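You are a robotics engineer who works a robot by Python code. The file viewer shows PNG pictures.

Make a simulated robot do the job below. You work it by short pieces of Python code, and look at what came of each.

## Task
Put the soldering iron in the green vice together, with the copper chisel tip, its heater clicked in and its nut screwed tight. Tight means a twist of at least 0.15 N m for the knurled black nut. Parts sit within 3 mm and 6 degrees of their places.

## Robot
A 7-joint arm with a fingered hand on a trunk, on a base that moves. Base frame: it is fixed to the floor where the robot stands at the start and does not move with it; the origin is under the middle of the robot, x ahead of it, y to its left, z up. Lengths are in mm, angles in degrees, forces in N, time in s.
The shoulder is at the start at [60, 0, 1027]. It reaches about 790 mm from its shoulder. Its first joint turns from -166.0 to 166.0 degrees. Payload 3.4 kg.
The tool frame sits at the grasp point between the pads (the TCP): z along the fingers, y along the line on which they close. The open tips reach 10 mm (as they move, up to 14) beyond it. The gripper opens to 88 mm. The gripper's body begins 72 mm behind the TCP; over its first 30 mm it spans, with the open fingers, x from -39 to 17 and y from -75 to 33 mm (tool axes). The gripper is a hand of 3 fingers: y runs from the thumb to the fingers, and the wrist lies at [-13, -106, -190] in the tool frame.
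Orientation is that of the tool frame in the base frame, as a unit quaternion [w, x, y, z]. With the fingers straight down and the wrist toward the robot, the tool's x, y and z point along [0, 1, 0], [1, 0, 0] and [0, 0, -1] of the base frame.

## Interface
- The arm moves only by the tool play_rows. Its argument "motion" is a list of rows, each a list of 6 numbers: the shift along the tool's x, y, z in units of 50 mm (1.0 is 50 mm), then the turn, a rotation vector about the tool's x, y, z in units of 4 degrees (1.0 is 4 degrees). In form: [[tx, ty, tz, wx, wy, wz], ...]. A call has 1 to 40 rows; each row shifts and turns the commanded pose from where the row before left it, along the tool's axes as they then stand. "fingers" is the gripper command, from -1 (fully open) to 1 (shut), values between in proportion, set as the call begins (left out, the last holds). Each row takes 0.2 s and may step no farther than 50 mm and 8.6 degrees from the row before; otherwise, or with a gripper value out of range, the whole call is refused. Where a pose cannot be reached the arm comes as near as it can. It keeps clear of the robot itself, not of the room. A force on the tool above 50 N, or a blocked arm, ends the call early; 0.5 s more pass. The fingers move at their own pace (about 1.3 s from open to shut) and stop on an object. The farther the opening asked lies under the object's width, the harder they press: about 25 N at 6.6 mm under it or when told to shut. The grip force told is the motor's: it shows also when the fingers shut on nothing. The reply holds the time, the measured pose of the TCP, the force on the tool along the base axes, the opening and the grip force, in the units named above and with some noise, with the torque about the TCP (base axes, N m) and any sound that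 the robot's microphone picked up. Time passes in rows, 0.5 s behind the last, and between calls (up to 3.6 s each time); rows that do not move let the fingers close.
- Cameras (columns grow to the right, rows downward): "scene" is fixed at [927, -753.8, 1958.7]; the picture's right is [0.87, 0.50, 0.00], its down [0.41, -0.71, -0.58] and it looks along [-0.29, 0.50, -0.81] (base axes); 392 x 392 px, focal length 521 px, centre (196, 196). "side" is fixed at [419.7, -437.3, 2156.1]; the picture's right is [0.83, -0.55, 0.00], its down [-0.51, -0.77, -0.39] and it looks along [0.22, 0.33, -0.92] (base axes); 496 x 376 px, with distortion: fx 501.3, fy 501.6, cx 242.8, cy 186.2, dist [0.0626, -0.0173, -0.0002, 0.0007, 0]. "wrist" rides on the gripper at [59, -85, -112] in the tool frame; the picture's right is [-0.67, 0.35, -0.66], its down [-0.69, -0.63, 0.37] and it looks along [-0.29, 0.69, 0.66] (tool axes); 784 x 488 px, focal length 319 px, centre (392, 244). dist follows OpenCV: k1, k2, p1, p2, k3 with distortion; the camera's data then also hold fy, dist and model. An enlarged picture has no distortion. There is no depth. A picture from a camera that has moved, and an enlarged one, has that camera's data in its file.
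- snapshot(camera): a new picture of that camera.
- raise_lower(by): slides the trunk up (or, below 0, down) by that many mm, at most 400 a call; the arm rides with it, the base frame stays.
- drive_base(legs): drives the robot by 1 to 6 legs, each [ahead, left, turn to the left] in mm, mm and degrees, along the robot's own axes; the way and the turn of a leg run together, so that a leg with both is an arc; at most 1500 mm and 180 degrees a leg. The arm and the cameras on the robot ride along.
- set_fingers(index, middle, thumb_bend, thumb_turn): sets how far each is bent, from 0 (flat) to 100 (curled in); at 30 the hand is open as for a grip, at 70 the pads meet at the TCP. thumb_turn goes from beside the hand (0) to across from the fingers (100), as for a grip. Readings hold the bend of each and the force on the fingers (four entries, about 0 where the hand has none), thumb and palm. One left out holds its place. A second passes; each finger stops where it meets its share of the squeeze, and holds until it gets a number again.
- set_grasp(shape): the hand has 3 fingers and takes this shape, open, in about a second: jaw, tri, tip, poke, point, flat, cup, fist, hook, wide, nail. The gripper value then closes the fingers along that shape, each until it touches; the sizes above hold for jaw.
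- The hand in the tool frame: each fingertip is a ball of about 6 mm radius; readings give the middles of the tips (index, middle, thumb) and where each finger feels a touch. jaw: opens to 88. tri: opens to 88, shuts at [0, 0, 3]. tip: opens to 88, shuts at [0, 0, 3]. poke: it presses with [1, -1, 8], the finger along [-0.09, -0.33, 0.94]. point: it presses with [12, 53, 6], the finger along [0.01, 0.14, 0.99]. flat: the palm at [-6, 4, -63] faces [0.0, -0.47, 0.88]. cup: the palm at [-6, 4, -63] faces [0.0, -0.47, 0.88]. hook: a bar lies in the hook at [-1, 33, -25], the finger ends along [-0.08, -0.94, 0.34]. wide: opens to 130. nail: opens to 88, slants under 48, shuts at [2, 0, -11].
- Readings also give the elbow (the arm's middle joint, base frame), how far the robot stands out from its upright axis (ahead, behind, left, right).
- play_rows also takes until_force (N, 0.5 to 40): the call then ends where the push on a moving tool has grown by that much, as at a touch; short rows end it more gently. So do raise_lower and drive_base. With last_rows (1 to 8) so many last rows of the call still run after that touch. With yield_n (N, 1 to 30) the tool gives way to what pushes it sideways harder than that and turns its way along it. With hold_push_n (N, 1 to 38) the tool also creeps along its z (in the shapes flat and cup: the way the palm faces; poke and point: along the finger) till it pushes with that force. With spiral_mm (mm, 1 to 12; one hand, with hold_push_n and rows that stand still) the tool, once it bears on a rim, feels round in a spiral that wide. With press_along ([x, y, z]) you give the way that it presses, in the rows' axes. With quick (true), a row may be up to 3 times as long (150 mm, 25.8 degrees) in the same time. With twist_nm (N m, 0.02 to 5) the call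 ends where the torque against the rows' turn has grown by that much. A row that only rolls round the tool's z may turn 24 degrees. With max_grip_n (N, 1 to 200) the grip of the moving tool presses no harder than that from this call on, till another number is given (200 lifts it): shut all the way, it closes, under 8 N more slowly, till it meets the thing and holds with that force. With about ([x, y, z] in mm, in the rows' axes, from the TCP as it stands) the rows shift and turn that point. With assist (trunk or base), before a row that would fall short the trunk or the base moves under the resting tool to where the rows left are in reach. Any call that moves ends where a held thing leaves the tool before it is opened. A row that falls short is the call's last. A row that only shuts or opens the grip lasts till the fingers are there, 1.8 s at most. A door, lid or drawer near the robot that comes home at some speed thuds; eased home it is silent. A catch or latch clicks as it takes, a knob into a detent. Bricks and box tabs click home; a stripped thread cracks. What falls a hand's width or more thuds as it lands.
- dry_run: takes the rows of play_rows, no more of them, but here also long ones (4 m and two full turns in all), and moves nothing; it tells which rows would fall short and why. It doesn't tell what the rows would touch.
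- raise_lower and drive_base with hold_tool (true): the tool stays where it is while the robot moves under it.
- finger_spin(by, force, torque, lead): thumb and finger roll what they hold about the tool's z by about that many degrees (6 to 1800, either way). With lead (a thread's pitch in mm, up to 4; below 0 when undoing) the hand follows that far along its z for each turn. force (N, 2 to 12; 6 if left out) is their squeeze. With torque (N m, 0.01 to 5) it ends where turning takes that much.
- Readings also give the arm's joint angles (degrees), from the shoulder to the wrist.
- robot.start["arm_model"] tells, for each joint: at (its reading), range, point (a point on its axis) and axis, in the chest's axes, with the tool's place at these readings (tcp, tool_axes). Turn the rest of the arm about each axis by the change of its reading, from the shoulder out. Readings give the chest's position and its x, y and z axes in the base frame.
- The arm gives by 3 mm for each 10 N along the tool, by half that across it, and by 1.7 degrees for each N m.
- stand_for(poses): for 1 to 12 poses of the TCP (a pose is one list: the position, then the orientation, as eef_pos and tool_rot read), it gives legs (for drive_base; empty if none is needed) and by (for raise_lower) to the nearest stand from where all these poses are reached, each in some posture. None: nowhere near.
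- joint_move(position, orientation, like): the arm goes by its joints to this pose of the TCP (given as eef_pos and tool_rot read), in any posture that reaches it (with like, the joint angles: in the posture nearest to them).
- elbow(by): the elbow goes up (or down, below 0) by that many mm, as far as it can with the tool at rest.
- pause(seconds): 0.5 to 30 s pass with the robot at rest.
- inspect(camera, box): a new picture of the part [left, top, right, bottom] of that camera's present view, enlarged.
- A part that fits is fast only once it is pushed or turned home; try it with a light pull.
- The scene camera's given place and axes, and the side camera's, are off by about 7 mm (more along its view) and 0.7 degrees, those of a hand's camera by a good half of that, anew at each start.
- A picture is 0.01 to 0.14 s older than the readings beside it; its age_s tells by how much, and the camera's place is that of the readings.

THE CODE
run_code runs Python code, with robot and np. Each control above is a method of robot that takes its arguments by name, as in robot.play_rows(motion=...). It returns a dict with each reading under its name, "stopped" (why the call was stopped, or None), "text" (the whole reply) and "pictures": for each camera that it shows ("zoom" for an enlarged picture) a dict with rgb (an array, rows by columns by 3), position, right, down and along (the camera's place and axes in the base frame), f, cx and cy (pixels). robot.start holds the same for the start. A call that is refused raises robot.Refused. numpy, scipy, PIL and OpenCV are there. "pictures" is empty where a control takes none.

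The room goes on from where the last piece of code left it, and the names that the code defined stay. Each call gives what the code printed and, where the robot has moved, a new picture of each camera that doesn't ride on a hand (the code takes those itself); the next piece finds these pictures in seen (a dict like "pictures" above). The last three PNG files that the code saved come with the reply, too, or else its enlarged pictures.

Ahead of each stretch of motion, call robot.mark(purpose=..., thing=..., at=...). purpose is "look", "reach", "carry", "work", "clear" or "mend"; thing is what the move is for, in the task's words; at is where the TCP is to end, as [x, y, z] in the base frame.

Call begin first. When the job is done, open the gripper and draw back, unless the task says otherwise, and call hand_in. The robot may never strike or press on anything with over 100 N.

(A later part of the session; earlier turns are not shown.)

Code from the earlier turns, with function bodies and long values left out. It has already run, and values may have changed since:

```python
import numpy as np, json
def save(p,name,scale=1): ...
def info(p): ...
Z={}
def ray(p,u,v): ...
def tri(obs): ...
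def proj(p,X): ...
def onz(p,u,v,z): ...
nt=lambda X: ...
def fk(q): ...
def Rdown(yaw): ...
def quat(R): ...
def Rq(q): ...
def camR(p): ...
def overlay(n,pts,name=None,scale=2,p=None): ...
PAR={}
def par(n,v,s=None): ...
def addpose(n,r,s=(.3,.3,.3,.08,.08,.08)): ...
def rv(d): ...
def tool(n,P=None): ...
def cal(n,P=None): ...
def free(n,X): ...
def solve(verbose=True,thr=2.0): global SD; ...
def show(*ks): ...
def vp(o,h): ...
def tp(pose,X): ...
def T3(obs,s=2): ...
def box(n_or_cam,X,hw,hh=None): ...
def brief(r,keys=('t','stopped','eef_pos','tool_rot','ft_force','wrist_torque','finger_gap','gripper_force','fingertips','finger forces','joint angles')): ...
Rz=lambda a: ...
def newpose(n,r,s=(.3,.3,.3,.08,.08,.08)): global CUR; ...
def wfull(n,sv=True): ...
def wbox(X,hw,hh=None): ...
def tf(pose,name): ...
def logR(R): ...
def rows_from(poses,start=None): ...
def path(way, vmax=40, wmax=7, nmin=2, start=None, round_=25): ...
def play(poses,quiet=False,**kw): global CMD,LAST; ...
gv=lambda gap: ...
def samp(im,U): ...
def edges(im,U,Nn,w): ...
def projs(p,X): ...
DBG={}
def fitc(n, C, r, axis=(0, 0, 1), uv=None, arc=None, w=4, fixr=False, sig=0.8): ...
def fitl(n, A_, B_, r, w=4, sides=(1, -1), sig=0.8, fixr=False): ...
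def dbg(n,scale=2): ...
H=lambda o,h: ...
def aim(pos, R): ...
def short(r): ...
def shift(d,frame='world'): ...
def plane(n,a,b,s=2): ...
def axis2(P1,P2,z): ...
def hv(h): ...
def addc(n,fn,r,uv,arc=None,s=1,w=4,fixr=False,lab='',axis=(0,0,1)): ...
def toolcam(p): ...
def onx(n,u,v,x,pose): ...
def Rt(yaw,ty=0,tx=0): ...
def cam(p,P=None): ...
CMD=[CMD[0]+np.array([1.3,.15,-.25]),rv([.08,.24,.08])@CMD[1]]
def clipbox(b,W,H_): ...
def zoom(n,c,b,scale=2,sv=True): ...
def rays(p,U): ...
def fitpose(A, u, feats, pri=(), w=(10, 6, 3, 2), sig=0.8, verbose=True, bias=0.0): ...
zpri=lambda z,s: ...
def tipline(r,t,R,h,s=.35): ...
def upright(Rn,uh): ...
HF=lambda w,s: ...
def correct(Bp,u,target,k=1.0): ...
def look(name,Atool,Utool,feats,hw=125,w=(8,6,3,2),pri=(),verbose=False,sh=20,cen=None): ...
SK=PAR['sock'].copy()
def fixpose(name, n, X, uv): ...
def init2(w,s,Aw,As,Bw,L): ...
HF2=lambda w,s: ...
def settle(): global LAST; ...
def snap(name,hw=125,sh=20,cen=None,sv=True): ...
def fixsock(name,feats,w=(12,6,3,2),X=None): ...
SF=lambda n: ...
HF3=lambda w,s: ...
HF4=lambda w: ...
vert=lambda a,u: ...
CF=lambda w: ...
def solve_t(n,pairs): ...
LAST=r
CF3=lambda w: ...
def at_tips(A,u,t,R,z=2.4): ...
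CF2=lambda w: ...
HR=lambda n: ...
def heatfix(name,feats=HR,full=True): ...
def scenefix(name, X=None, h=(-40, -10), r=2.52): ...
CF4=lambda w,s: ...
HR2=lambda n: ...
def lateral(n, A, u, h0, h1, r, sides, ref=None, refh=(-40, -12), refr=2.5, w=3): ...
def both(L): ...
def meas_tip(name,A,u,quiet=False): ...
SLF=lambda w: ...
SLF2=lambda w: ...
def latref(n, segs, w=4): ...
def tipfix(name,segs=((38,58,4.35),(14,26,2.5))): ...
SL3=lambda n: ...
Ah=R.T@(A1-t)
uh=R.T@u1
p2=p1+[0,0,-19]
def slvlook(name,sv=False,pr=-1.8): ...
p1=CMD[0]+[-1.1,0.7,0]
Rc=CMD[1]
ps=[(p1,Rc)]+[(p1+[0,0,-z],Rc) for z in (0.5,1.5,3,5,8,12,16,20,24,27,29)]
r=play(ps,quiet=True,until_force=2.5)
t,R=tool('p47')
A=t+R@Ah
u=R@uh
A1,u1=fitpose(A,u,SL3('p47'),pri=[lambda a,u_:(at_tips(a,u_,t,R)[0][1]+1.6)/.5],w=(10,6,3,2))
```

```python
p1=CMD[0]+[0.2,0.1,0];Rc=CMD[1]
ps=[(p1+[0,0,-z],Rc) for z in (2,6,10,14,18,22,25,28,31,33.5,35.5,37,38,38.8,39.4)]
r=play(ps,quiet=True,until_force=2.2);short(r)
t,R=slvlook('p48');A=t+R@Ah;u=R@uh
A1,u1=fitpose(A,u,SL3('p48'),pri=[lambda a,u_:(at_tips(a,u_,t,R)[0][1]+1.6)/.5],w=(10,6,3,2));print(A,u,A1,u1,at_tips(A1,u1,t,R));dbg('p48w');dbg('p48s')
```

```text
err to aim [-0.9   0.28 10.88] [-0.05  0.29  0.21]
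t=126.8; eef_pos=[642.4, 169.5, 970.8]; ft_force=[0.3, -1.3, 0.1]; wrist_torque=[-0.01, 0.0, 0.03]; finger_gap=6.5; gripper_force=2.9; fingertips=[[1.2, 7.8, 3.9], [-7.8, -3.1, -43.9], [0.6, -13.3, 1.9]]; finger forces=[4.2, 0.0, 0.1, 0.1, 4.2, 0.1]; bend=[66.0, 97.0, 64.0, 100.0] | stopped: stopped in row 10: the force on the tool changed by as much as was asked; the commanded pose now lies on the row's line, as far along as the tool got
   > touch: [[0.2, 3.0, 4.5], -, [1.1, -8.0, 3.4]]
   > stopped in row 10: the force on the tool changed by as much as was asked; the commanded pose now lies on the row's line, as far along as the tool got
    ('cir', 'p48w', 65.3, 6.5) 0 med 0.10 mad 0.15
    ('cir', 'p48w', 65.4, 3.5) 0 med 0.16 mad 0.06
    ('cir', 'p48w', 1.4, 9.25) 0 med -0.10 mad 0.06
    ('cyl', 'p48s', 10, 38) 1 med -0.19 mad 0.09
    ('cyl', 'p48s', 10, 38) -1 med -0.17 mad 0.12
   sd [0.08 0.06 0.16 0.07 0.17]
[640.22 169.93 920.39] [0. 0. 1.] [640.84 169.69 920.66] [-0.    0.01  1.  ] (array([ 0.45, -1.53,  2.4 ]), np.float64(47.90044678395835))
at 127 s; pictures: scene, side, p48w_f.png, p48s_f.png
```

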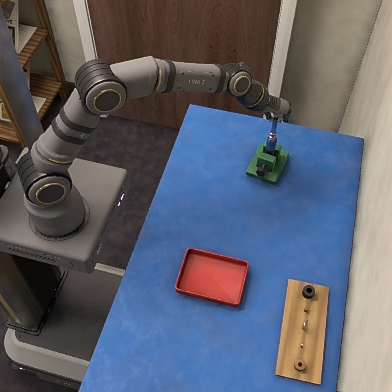

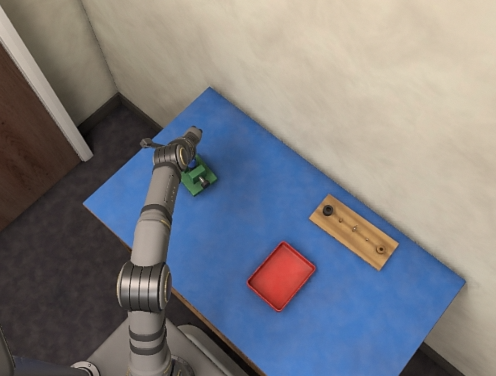

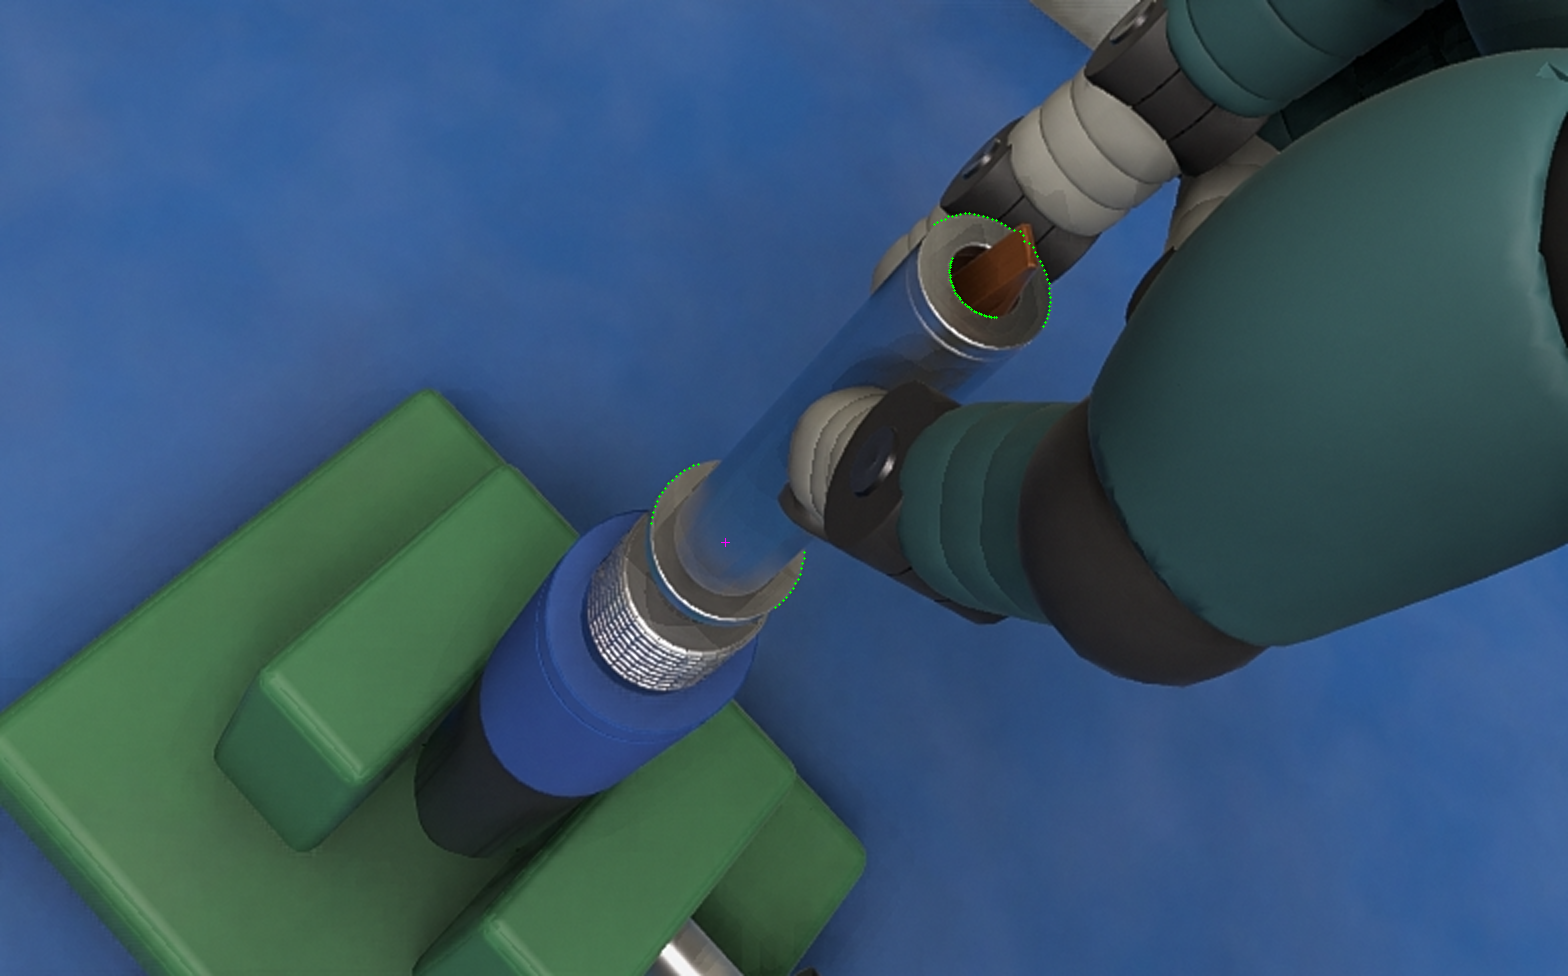

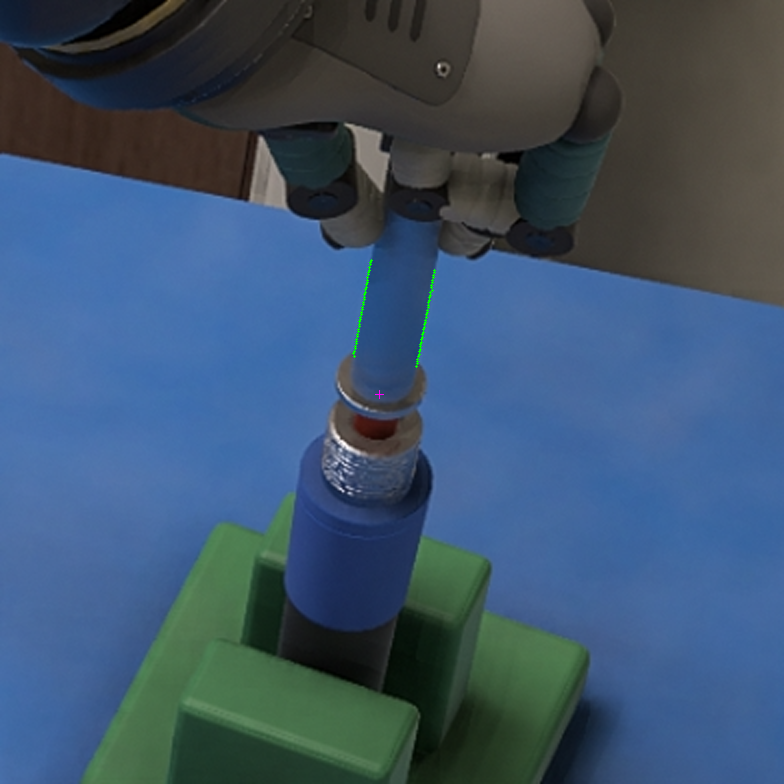

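```python
p1=CMD[0]+[0.2,0.3,0];Rc=CMD[1]
ps=[(p1+[0,0,-z],Rc) for z in (1.5,3.5,5.5,7,8.2,9,9.7,10.3,10.8)]
r=play(ps,quiet=True,until_force=2.5);short(r)
t,R=slvlook('p49');A=t+R@Ah;u=R@uh
A1,u1=fitpose(A,u,SL3('p49'),pri=[lambda a,u_:(at_tips(a,u_,t,R)[0][1]+1.6)/.5],w=(10,6,3,2));print(A,u,A1,u1,at_tips(A1,u1,t,R));dbg('p49w');dbg('p49s')
```

```text
err to aim [ 0.   0.4 11.4] [0. 0. 0.]
t=128.1; eef_pos=[642.6, 170.2, 971.4]; ft_force=[-0.7, 0.0, -0.1]; wrist_torque=[0.04, 0.03, 0.02]; finger_gap=6.5; gripper_force=4.1; fingertips=[[1.2, 7.8, 3.9], [-7.8, -3.1, -43.9], [0.6, -13.3, 1.9]]; finger forces=[4.2, 0.0, 0.0, 0.0, 4.4, 0.0]; bend=[66.0, 97.0, 64.0, 100.0] | stopped: stopped in row 4: the force on the tool changed by as much as was asked; the commanded pose now lies on the row's line, as far along as the tool got
   > touch: [[-0.6, 4.4, 4.1], -, [0.2, -7.5, 3.0]]
   > stopped in row 4: the force on the tool changed by as much as was asked; the commanded pose now lies on the row's line, as far along as the tool got
    ('cir', 'p49w', 65.3, 6.5) 0 med -0.05 mad 0.15
    ('cir', 'p49w', 65.4, 3.5) 0 med 0.04 mad 0.10
    ('cir', 'p49w', 1.4, 9.25) 0 med -0.09 mad 0.18
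    ('cyl', 'p49s', 10, 38) 1 med -0.15 mad 0.10
    ('cyl', 'p49s', 10, 38) -1 med -0.17 mad 0.09
   sd [0.09 0.07 0.16 0.08 0.18]
[640.42 170.63 920.99] [0. 0. 1.] [640.56 169.84 921.81] [-0.    0.02  1.  ] (array([ 0.47, -1.97,  2.4 ]), np.float64(47.336660611781284))
at 128 s; pictures: scene, side, p49w_f.png, p49s_f.png
```

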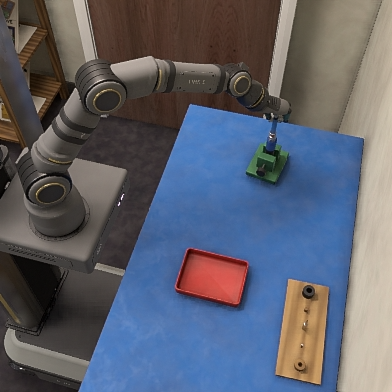

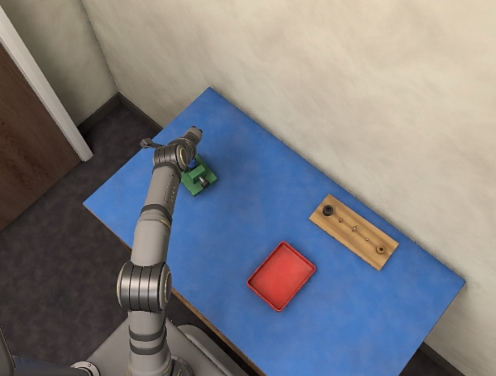

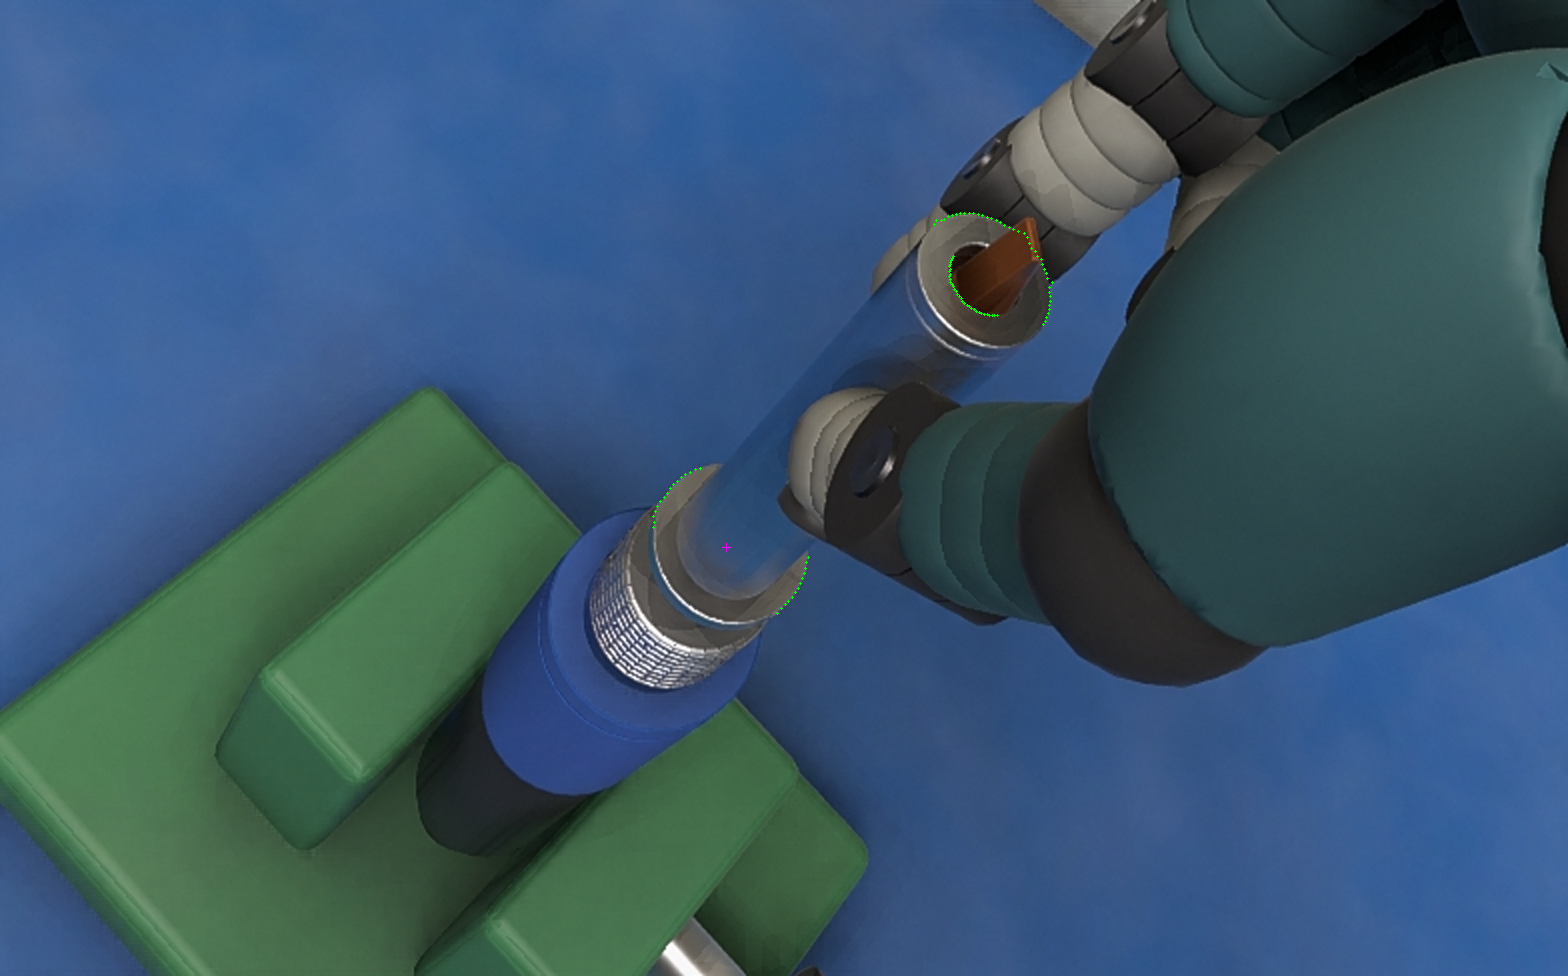

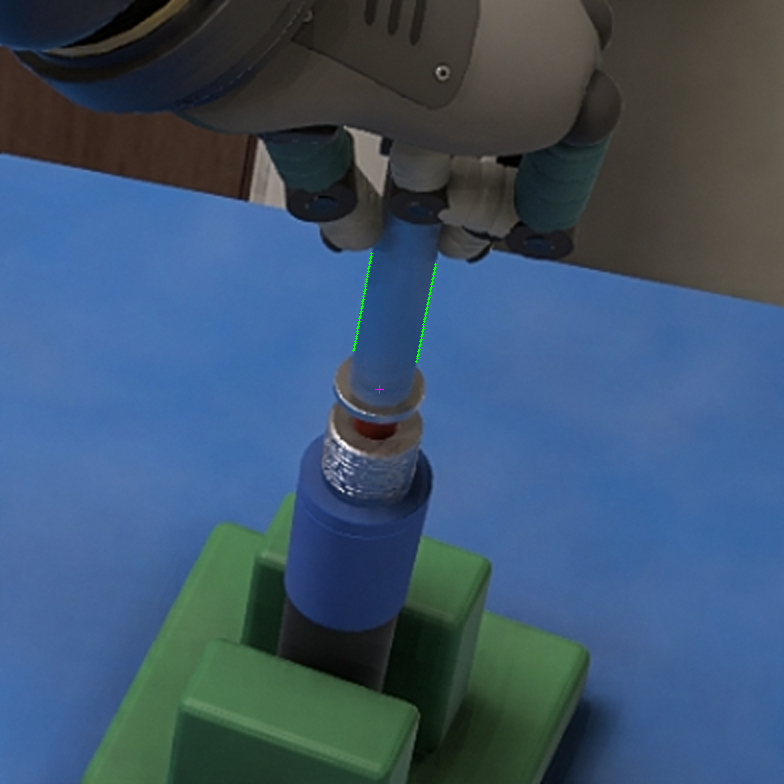

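```python
zoom('q1w','wrist',wbox(SK+[0,0,5],65),sv=True);zoom('q1s','scene',box('scene',SK+[0,0,5],12),sv=True);zoom('q1t','wrist',wbox(SK+[0,0,75],65),sv=True)
```

```text
at 128 s; pictures: q1w.png, q1s.png, q1t.png
```

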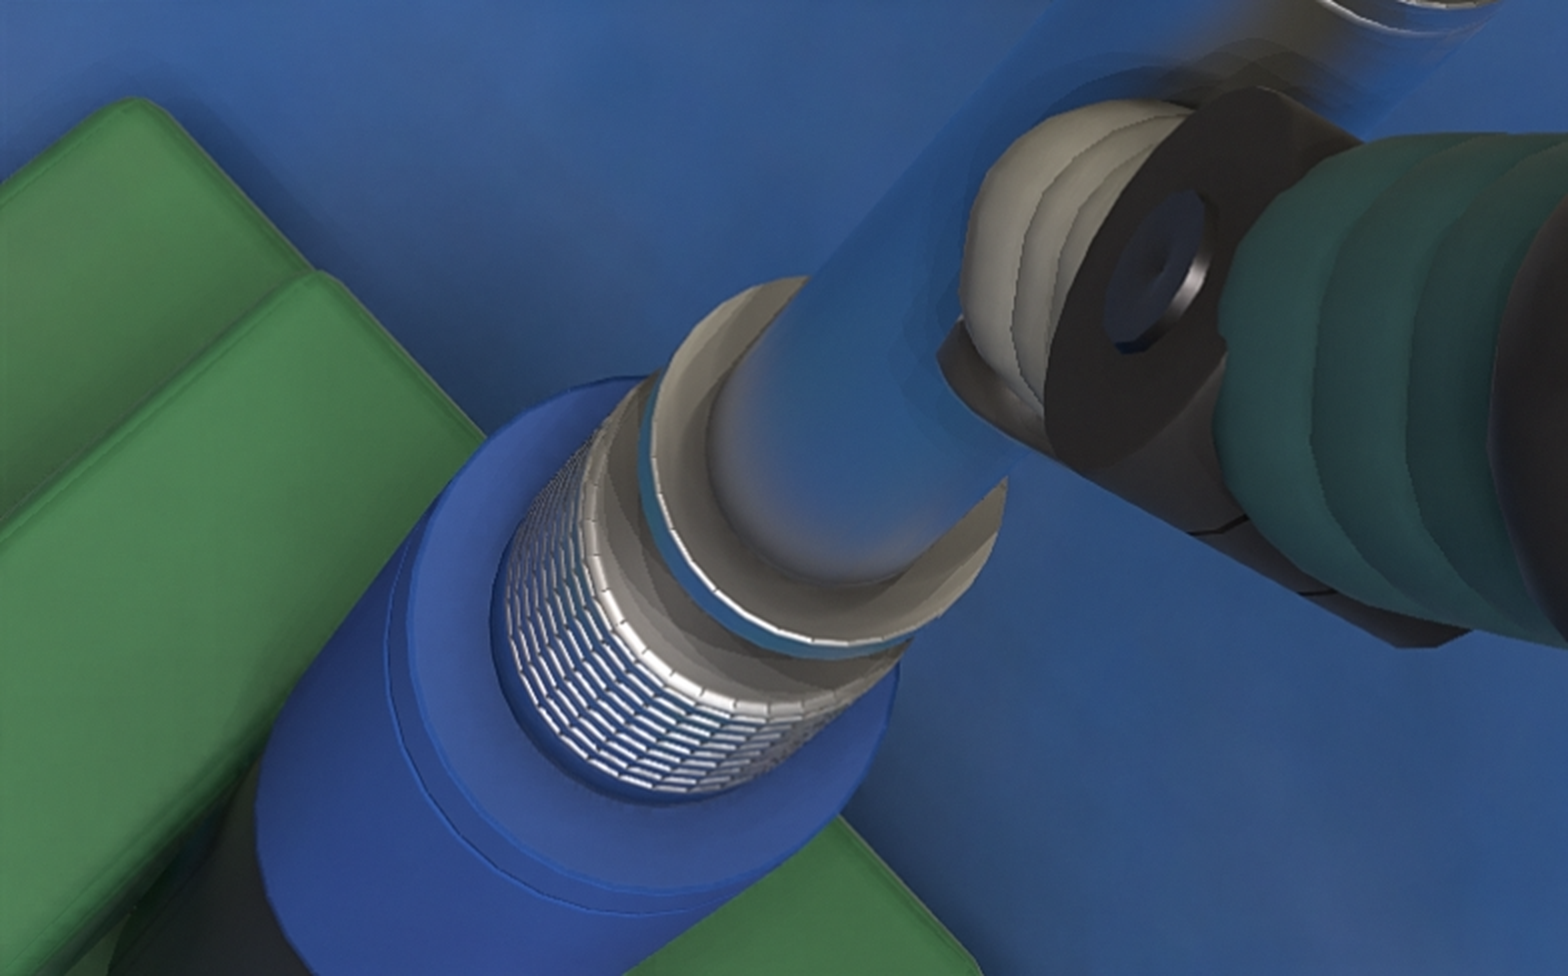

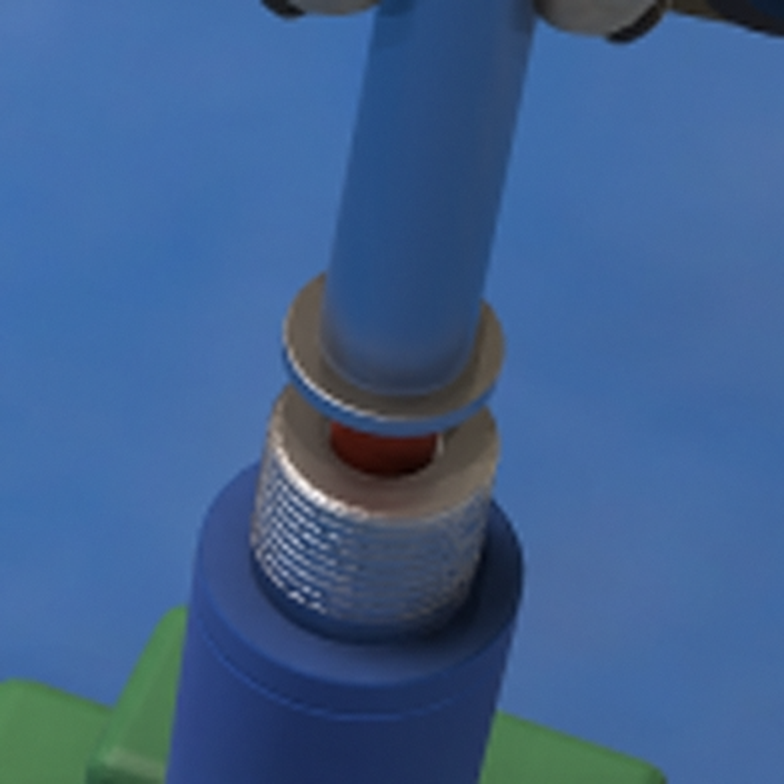

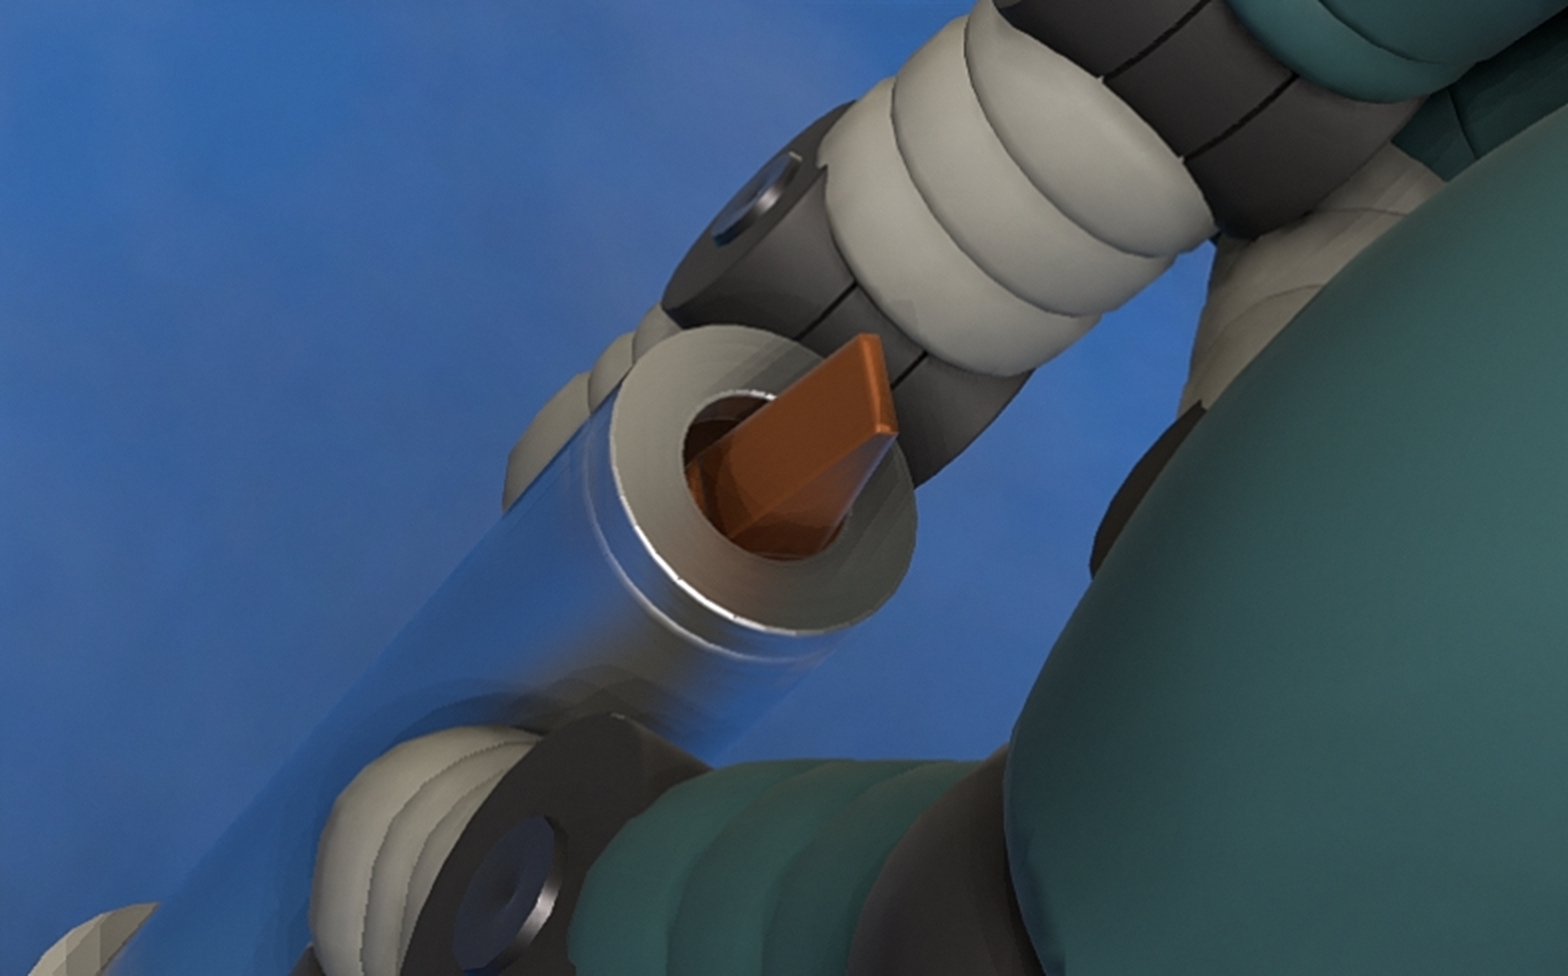

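```python
Fh=[('cyl','q1w',-42,-24,13.4,(1,-1)),('cir','q1w',-17,13.45,[(215,255),(0,35)]),('cyl','q1s',-36,-22,13.4,(1,-1)),('cir','q1s',-17,13.45,[(190,225),(320,355)])]
B,ub=fitpose(SK,[0,0,1],Fh,pri=[vert],w=(10,6,3,2));print('handle',B-SK)
Ff=[('cir','q1w',1.3,9.25,[(205,255),(5,45)]),('cir','q1s',1.3,9.25,[(185,225),(320,5)]),('cyl','q1s',12,30,6.5,(1,-1)),('cir','q1t',65.3,6.5,[(235,300),(350,40)]),('cir','q1t',65.4,3.5,[(150,215)])]
A2,u2=fitpose(A1,u1,Ff,pri=[],w=(10,6,3,2));print('flange',A2-SK,u2*57.3,'rel',A2-B,'top rel',A2+65*u2-B)
dbg('q1w');dbg('q1s');dbg('q1t')
```

```text
('cyl', 'q1w', -42, -24) 1 med 0.02 mad 0.94
    ('cyl', 'q1w', -42, -24) -1 med 0.69 mad 0.69
    ('cir', 'q1w', -17, 13.45) 0 med -0.10 mad 0.45
    ('cyl', 'q1s', -36, -22) 1 med 0.26 mad 0.25
    ('cyl', 'q1s', -36, -22) -1 med 0.71 mad 0.27
    ('cir', 'q1s', -17, 13.45) 0 med 0.16 mad 0.20
   sd [0.04 0.03 0.11 0.03 0.03]
handle [ 0.14 -0.6   2.02]
    ('cir', 'q1w', 1.3, 9.25) 0 med -0.23 mad 0.17
    ('cir', 'q1s', 1.3, 9.25) 0 med 0.13 mad 0.22
    ('cyl', 'q1s', 12, 30) 1 med -0.31 mad 0.16
    ('cyl', 'q1s', 12, 30) -1 med -0.19 mad 0.08
    ('cir', 'q1t', 65.3, 6.5) 0 med -0.09 mad 0.14
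    ('cir', 'q1t', 65.4, 3.5) 0 med -0.10 mad 0.14
   sd [0.04 0.03 0.07 0.04 0.07]
flange [-0.38 -0.54 10.13] [-0.25  0.91 57.29] rel [-0.52  0.05  8.11] top rel [-0.81  1.08 73.1 ]
at 128 s; pictures: q1w_f.png, q1s_f.png, q1t_f.png
```

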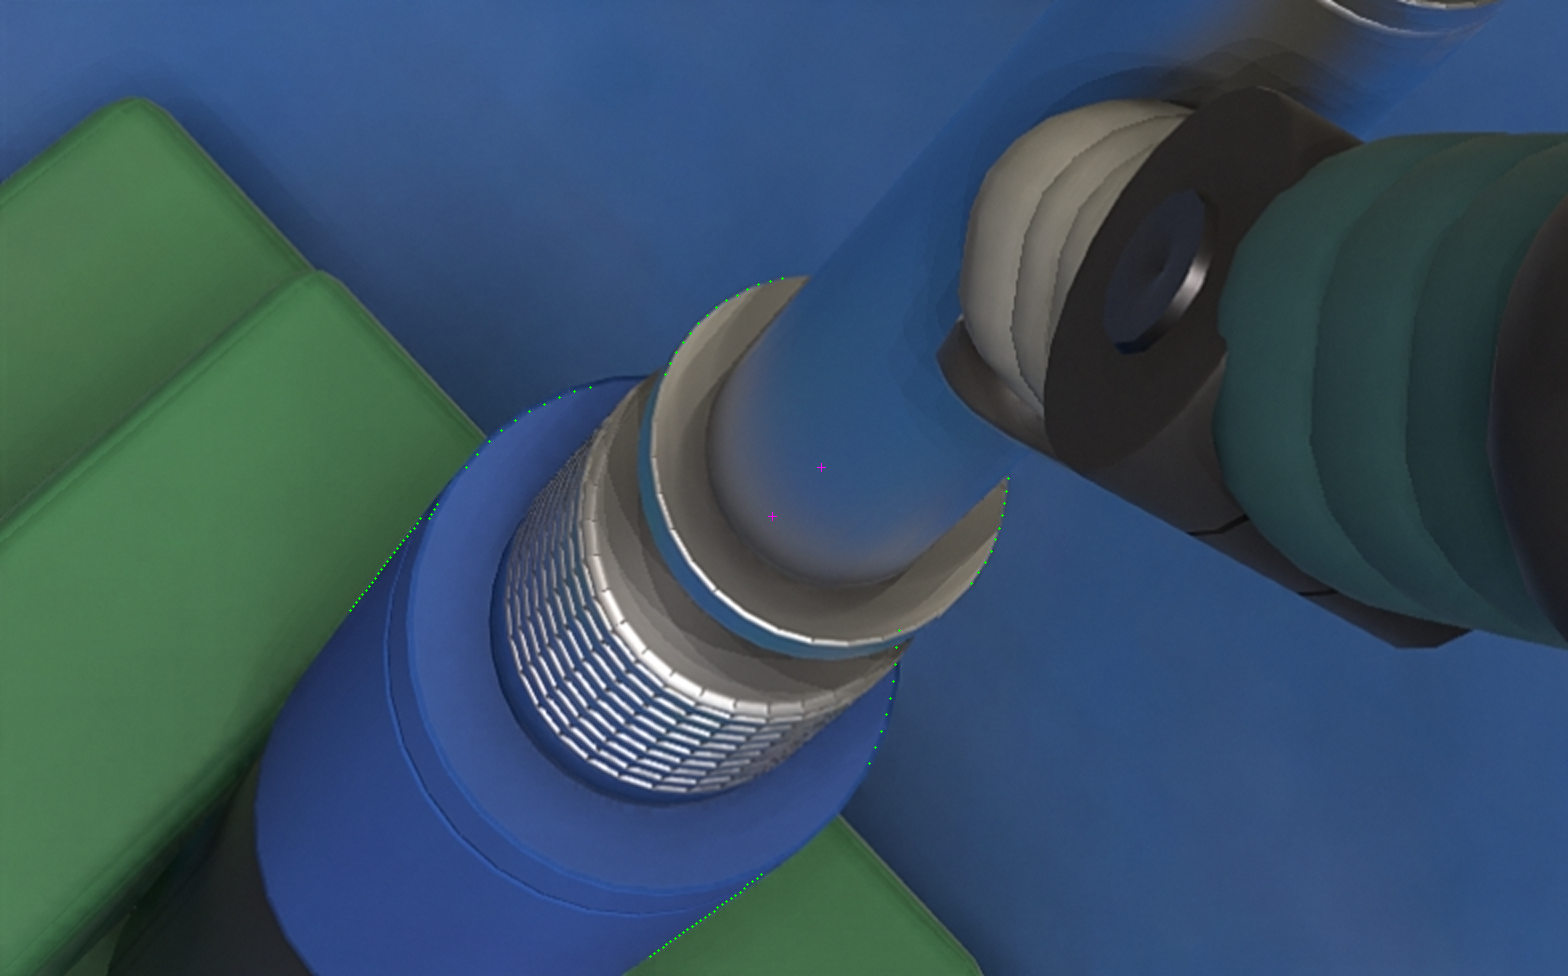

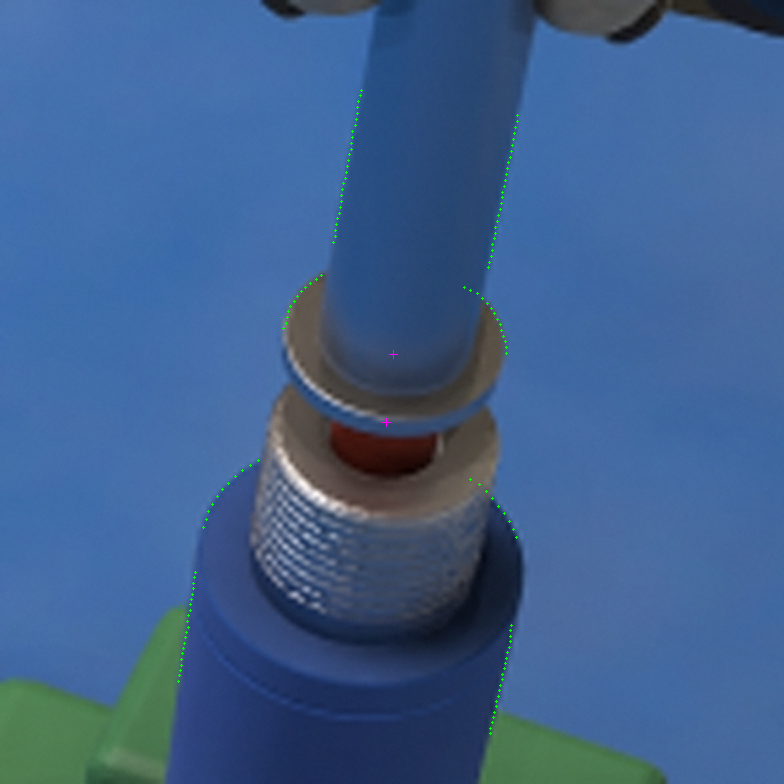

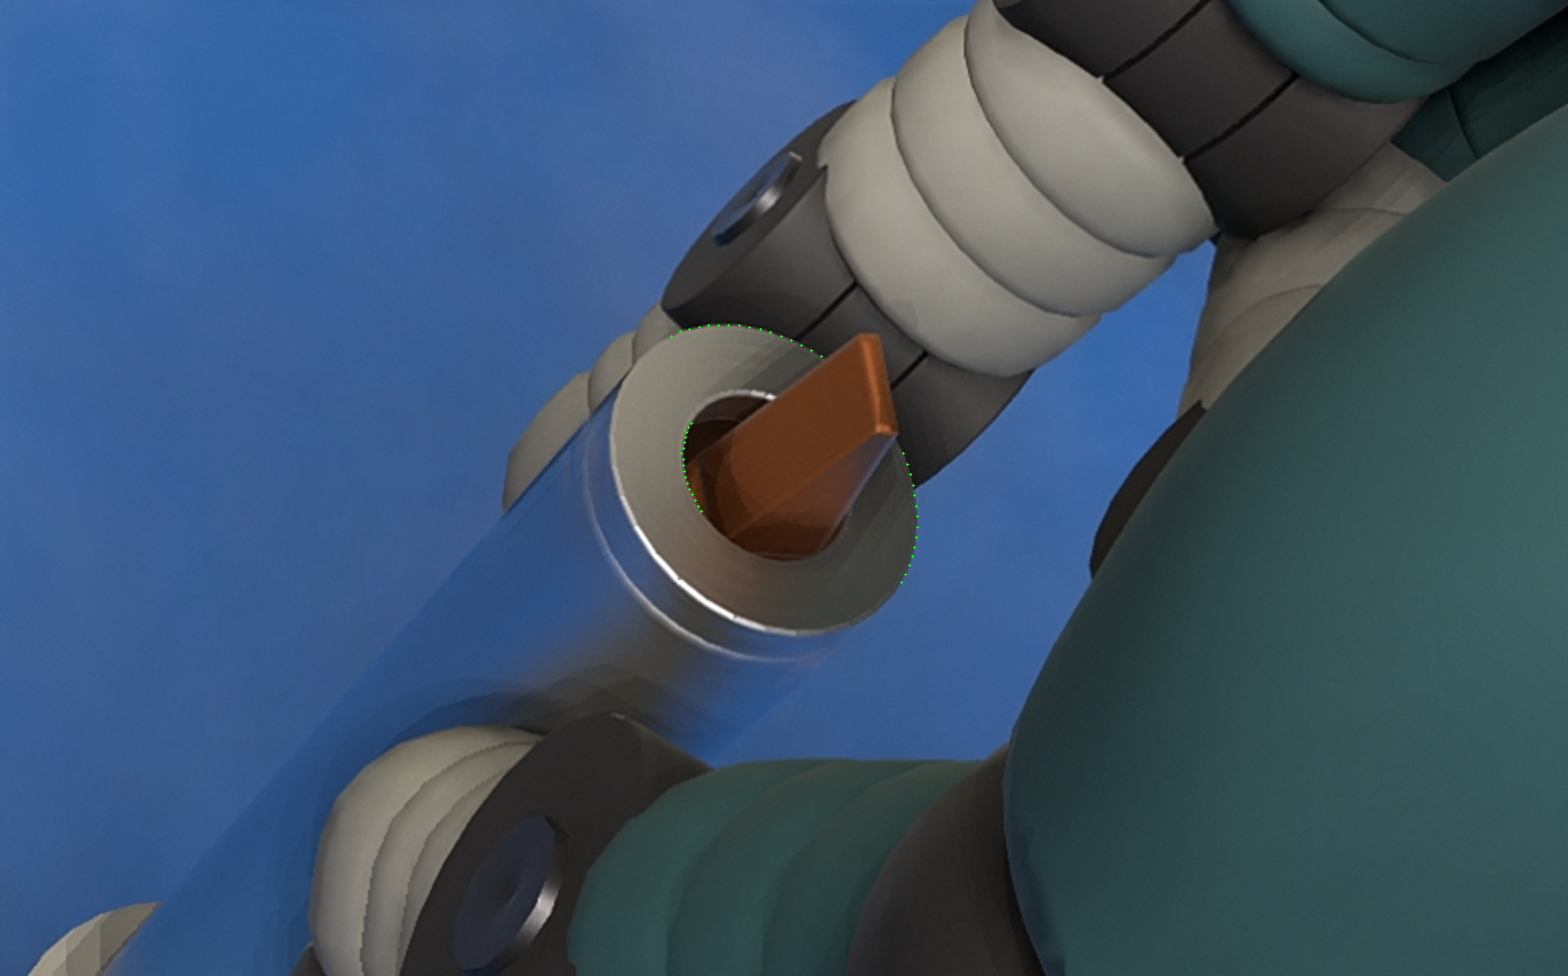

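```python
p0=CMD[0];Rc=CMD[1];p1=p0+[0.8,-1.1,0.3]
ps=[(p0+[.4,-.55,.3],Rc),(p1,Rc),(p1,Rc)]+[(p1+[0,0,-z],Rc) for z in (1,2,3.5,5,6.5,8,9,9.8,10.5,11.1,11.6)]
r=play(ps,quiet=True,until_force=2.5);short(r)
t,R=slvlook('p50');A=t+R@Ah;u=R@uh
SL4=lambda n:[('cir',n+'w',65.3,6.5,[(235,290),(0,40)]),('cir',n+'w',65.4,3.5,[(150,215)]),('cir',n+'w',1.4,9.25,[(205,250),(10,45)]),('cyl',n+'s',10,38,6.5,(1,-1))]
A1,u1=fitpose(A,u,SL4('p50'),pri=[lambda a,u_:(at_tips(a,u_,t,R)[0][1]+1.6)/.5],w=(10,6,3,2));print(A,u,A1,u1,at_tips(A1,u1,t,R));dbg('p50w');dbg('p50s')
```

```text
err to aim [ 1.4  0.1 -0.2] [ 0.17  0.04 -0.07]
t=131.1; eef_pos=[644.8, 169.2, 959.9]; ft_force=[-0.6, -0.1, 2.2]; wrist_torque=[0.02, 0.03, -0.01]; finger_gap=6.5; gripper_force=3.5; fingertips=[[1.2, 7.8, 3.9], [-7.8, -3.1, -43.9], [0.6, -13.3, 1.9]]; finger forces=[4.3, 0.1, 0.1, 0.0, 4.6, 0.0]; bend=[66.0, 97.0, 64.0, 100.0] | stopped: None
   > touch: [[0.0, 4.3, 3.6], -, [1.0, -8.0, 3.2]]
    ('cir', 'p50w', 65.3, 6.5) 0 med -0.26 mad 0.19
    ('cir', 'p50w', 65.4, 3.5) 0 med -0.19 mad 0.10
    ('cir', 'p50w', 1.4, 9.25) 0 med 0.36 mad 0.29
    ('cyl', 'p50s', 10, 38) 1 med -0.16 mad 0.09
    ('cyl', 'p50s', 10, 38) -1 med -0.17 mad 0.09
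   sd [0.11 0.1  0.21 0.11 0.24]
[642.59 169.78 909.49] [0. 0. 1.] [641.36 169.48 912.32] [0. 0. 1.] (array([ 0.85, -3.15,  2.4 ]), np.float64(45.37716235212547))
at 131 s; pictures: scene, side, p50w_f.png, p50s_f.png
```

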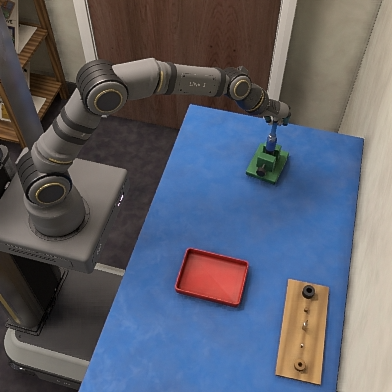

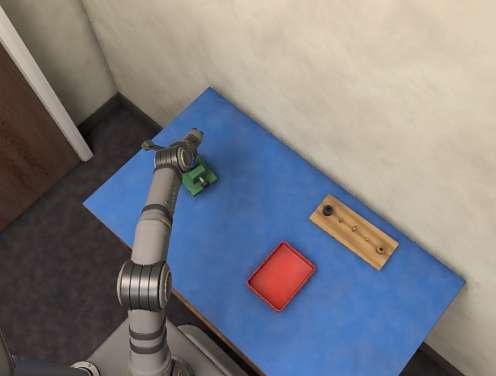

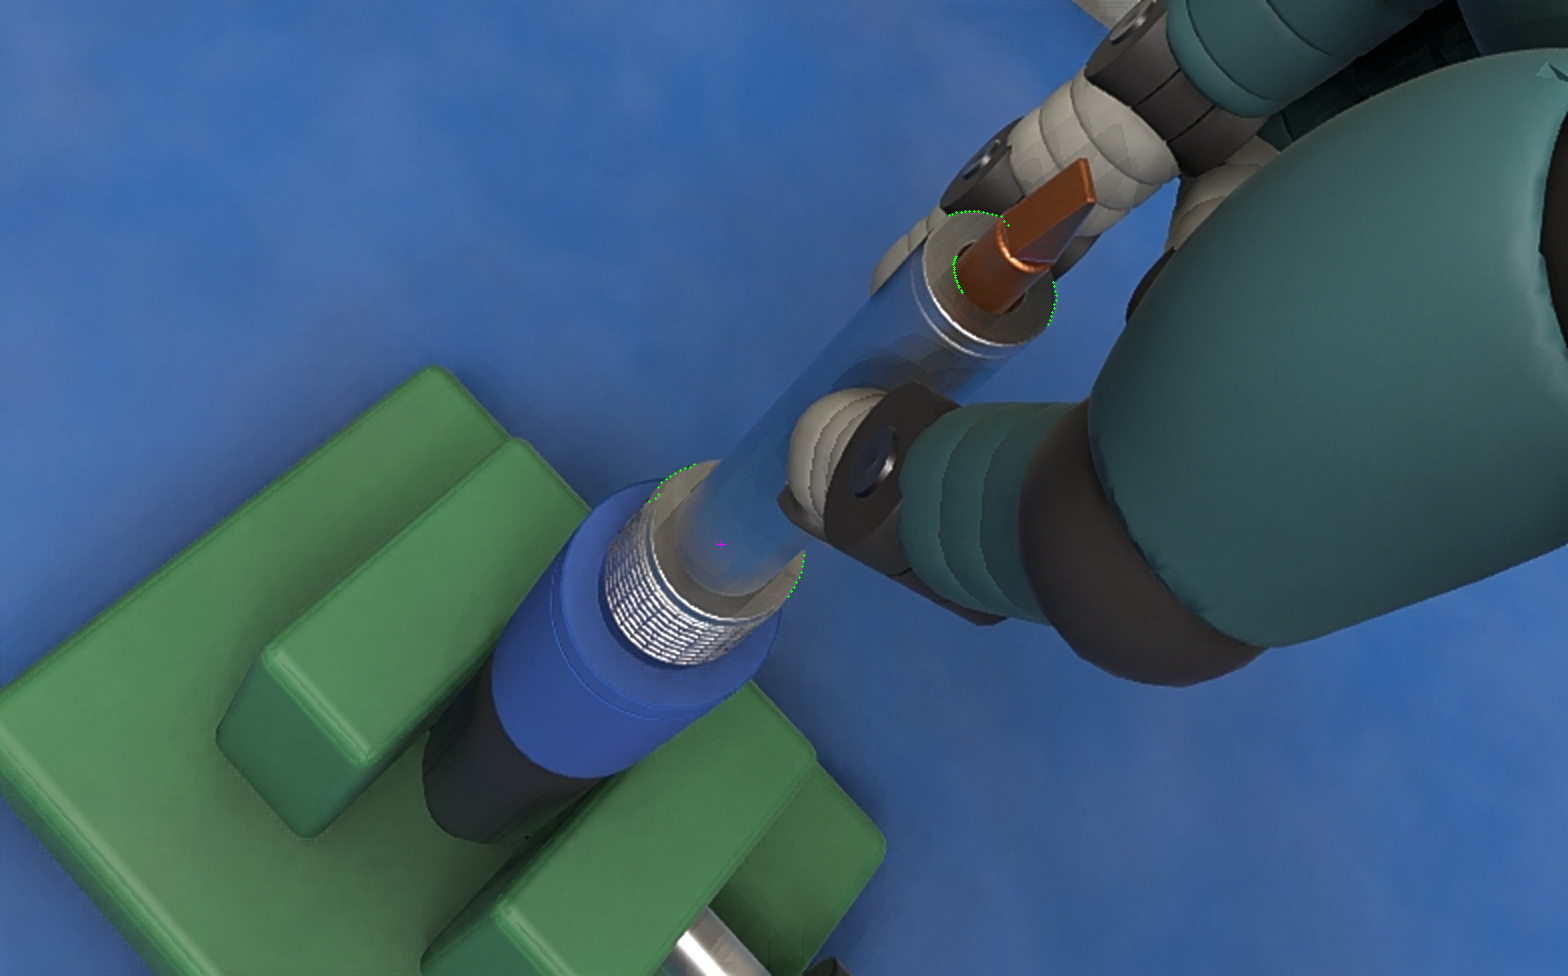

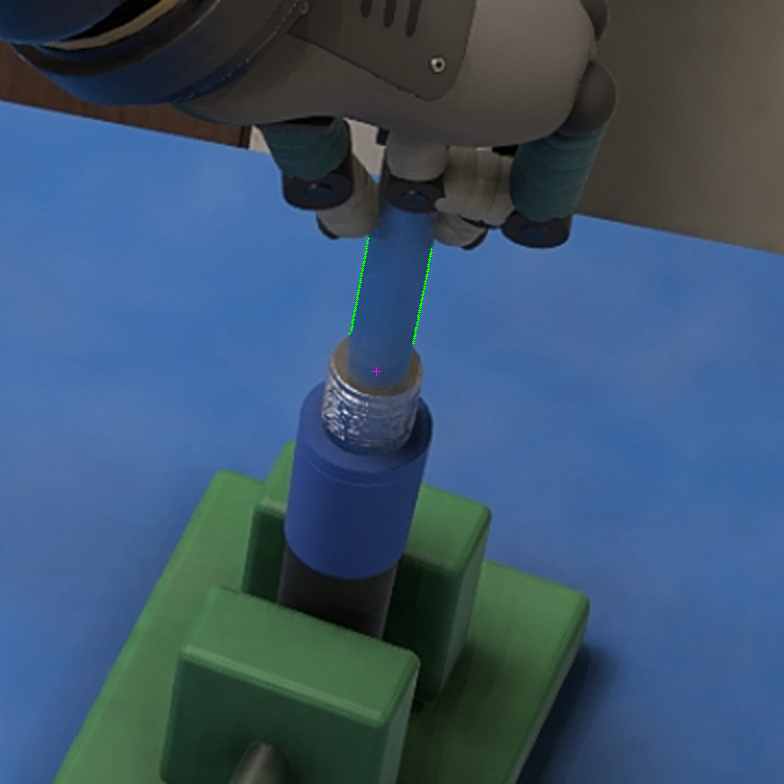

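```python
import re
Tt=np.array([-0.25,0.968,0]);Nn_=np.array([0.968,0.25,0])
NC=SK+[0,0,3]
def sweep(s,dz,y0,step,lean=26,n=30,verbose=False):
    X=NC-s*Tt-[0,0,dz]
    ps=[(X,Rt(y0,lean))]+[(X,Rt(y0+step*k,lean)) for k in range(1,n)]
    d=robot.dry_run(motion=rows_from(ps))
    if verbose: print(d['text'],{k:v for k,v in d.items() if k not in('text','pictures')})
    return d
d=sweep(0,0,20,10,verbose=True)
d=sweep(0,0,20,-10,verbose=True)
print(robot.start['arm_model'])
```

```text
would fall short: row 8, 9, 10, 11, 12, 13, 14, 15, 16, 17, 18, 19, 20, 21, 22, 23, 24, 25, 26, 27, 28 (row 8: the arm is stretched; short by 1.0 mm and 3.0 degrees; another posture of the arm reaches the last pose; with assist the robot looks for a place from which the rows are in reach)
fingertips at the last pose, as now bent (base frame): [[648.0, 166.0, 911.0], [619.0, 156.0, 951.0], [634.0, 181.0, 912.0]] {'stopped': None, 'would fall short': 'row 8, 9, 10, 11, 12, 13, 14, 15, 16, 17, 18, 19, 20, 21, 22, 23, 24, 25, 26, 27, 28 (row 8: the arm is stretched; short by 1.0 mm and 3.0 degrees; another posture of the arm reaches the last pose; with assist the robot looks for a place from which the rows are in reach)', 'fingertips at the last pose, as now bent (base frame)': [[648.0, 166.0, 911.0], [619.0, 156.0, 951.0], [634.0, 181.0, 912.0]]}
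would fall short: row 10, 11, 12, 13, 14, 15, 16, 17, 18, 19, 20, 21, 22, 23, 24, 25, 26, 27, 28, 29, 30 (row 10: the arm is stretched; short by 3.0 mm and 5.0 degrees; no clear posture reaches the last pose from here; it does with the base 100.0 mm ahead and 0.0 to the left; it does with the tool turned by [10.0, -11.0, -5.0] degrees about the base axes; with assist the robot looks for a place from which the rows are in reach)
fingertips at the last pose, as now bent (base frame): [[639.0, 178.0, 911.0], [668.0, 167.0, 951.0], [640.0, 157.0, 912.0]] {'stopped': None, 'would fall short': 'row 10, 11, 12, 13, 14, 15, 16, 17, 18, 19, 20, 21, 22, 23, 24, 25, 26, 27, 28, 29, 30 (row 10: the arm is stretched; short by 3.0 mm and 5.0 degrees; no clear posture reaches the last pose from here; it does with the base 100.0 mm ahead and 0.0 to the left; it does with the tool turned by [10.0, -11.0, -5.0] degrees about the base axes; with assist the robot looks for a place from which the rows are in reach)', 'fingertips at the last pose, as now bent (base frame)': [[639.0, 178.0, 911.0], [668.0, 167.0, 951.0], [640.0, 157.0, 912.0]]}
{'at': [66.42, -11.96, 2.77, 101.84, 34.6, 74.64, -68.4], 'range': [[-164.0, 164.0], [-84.0, 118.0], [-147.0, 147.0], [2.0, 147.0], [-164.0, 164.0], [-115.0, 115.0], [-172.0, 172.0]], 'point': [[60.6, -0.2, -153.2], [60.7, -0.3, 0.3], [54.3, 14.6, 76.7], [54.3, 19.1, 262.1], [98.6, -69.8, 296.5], [192.1, -259.2, 296.8], [234.2, -259.1, 240.9]], 'axis': [[-0.0007, 0.0003, -1.0], [0.9165, 0.4, -0.0006], [-0.0822, 0.1897, 0.9784], [0.8965, 0.4429, -0.0106], [0.4429, -0.8966, 0.0014], [0.743, 0.3679, 0.5591], [0.6012, 0.0003, -0.7991]], 'slides': [False, False, False, False, False, False, False], 'tcp': [297.9, -246.4, 106.9], 'tool_axes': [[0.0, 1.0, 0.0004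], [1.0, 0.0, -0.0008], [-0.0008, 0.0004, -1.0]]}
at 131 s; pictures: scene, side
```

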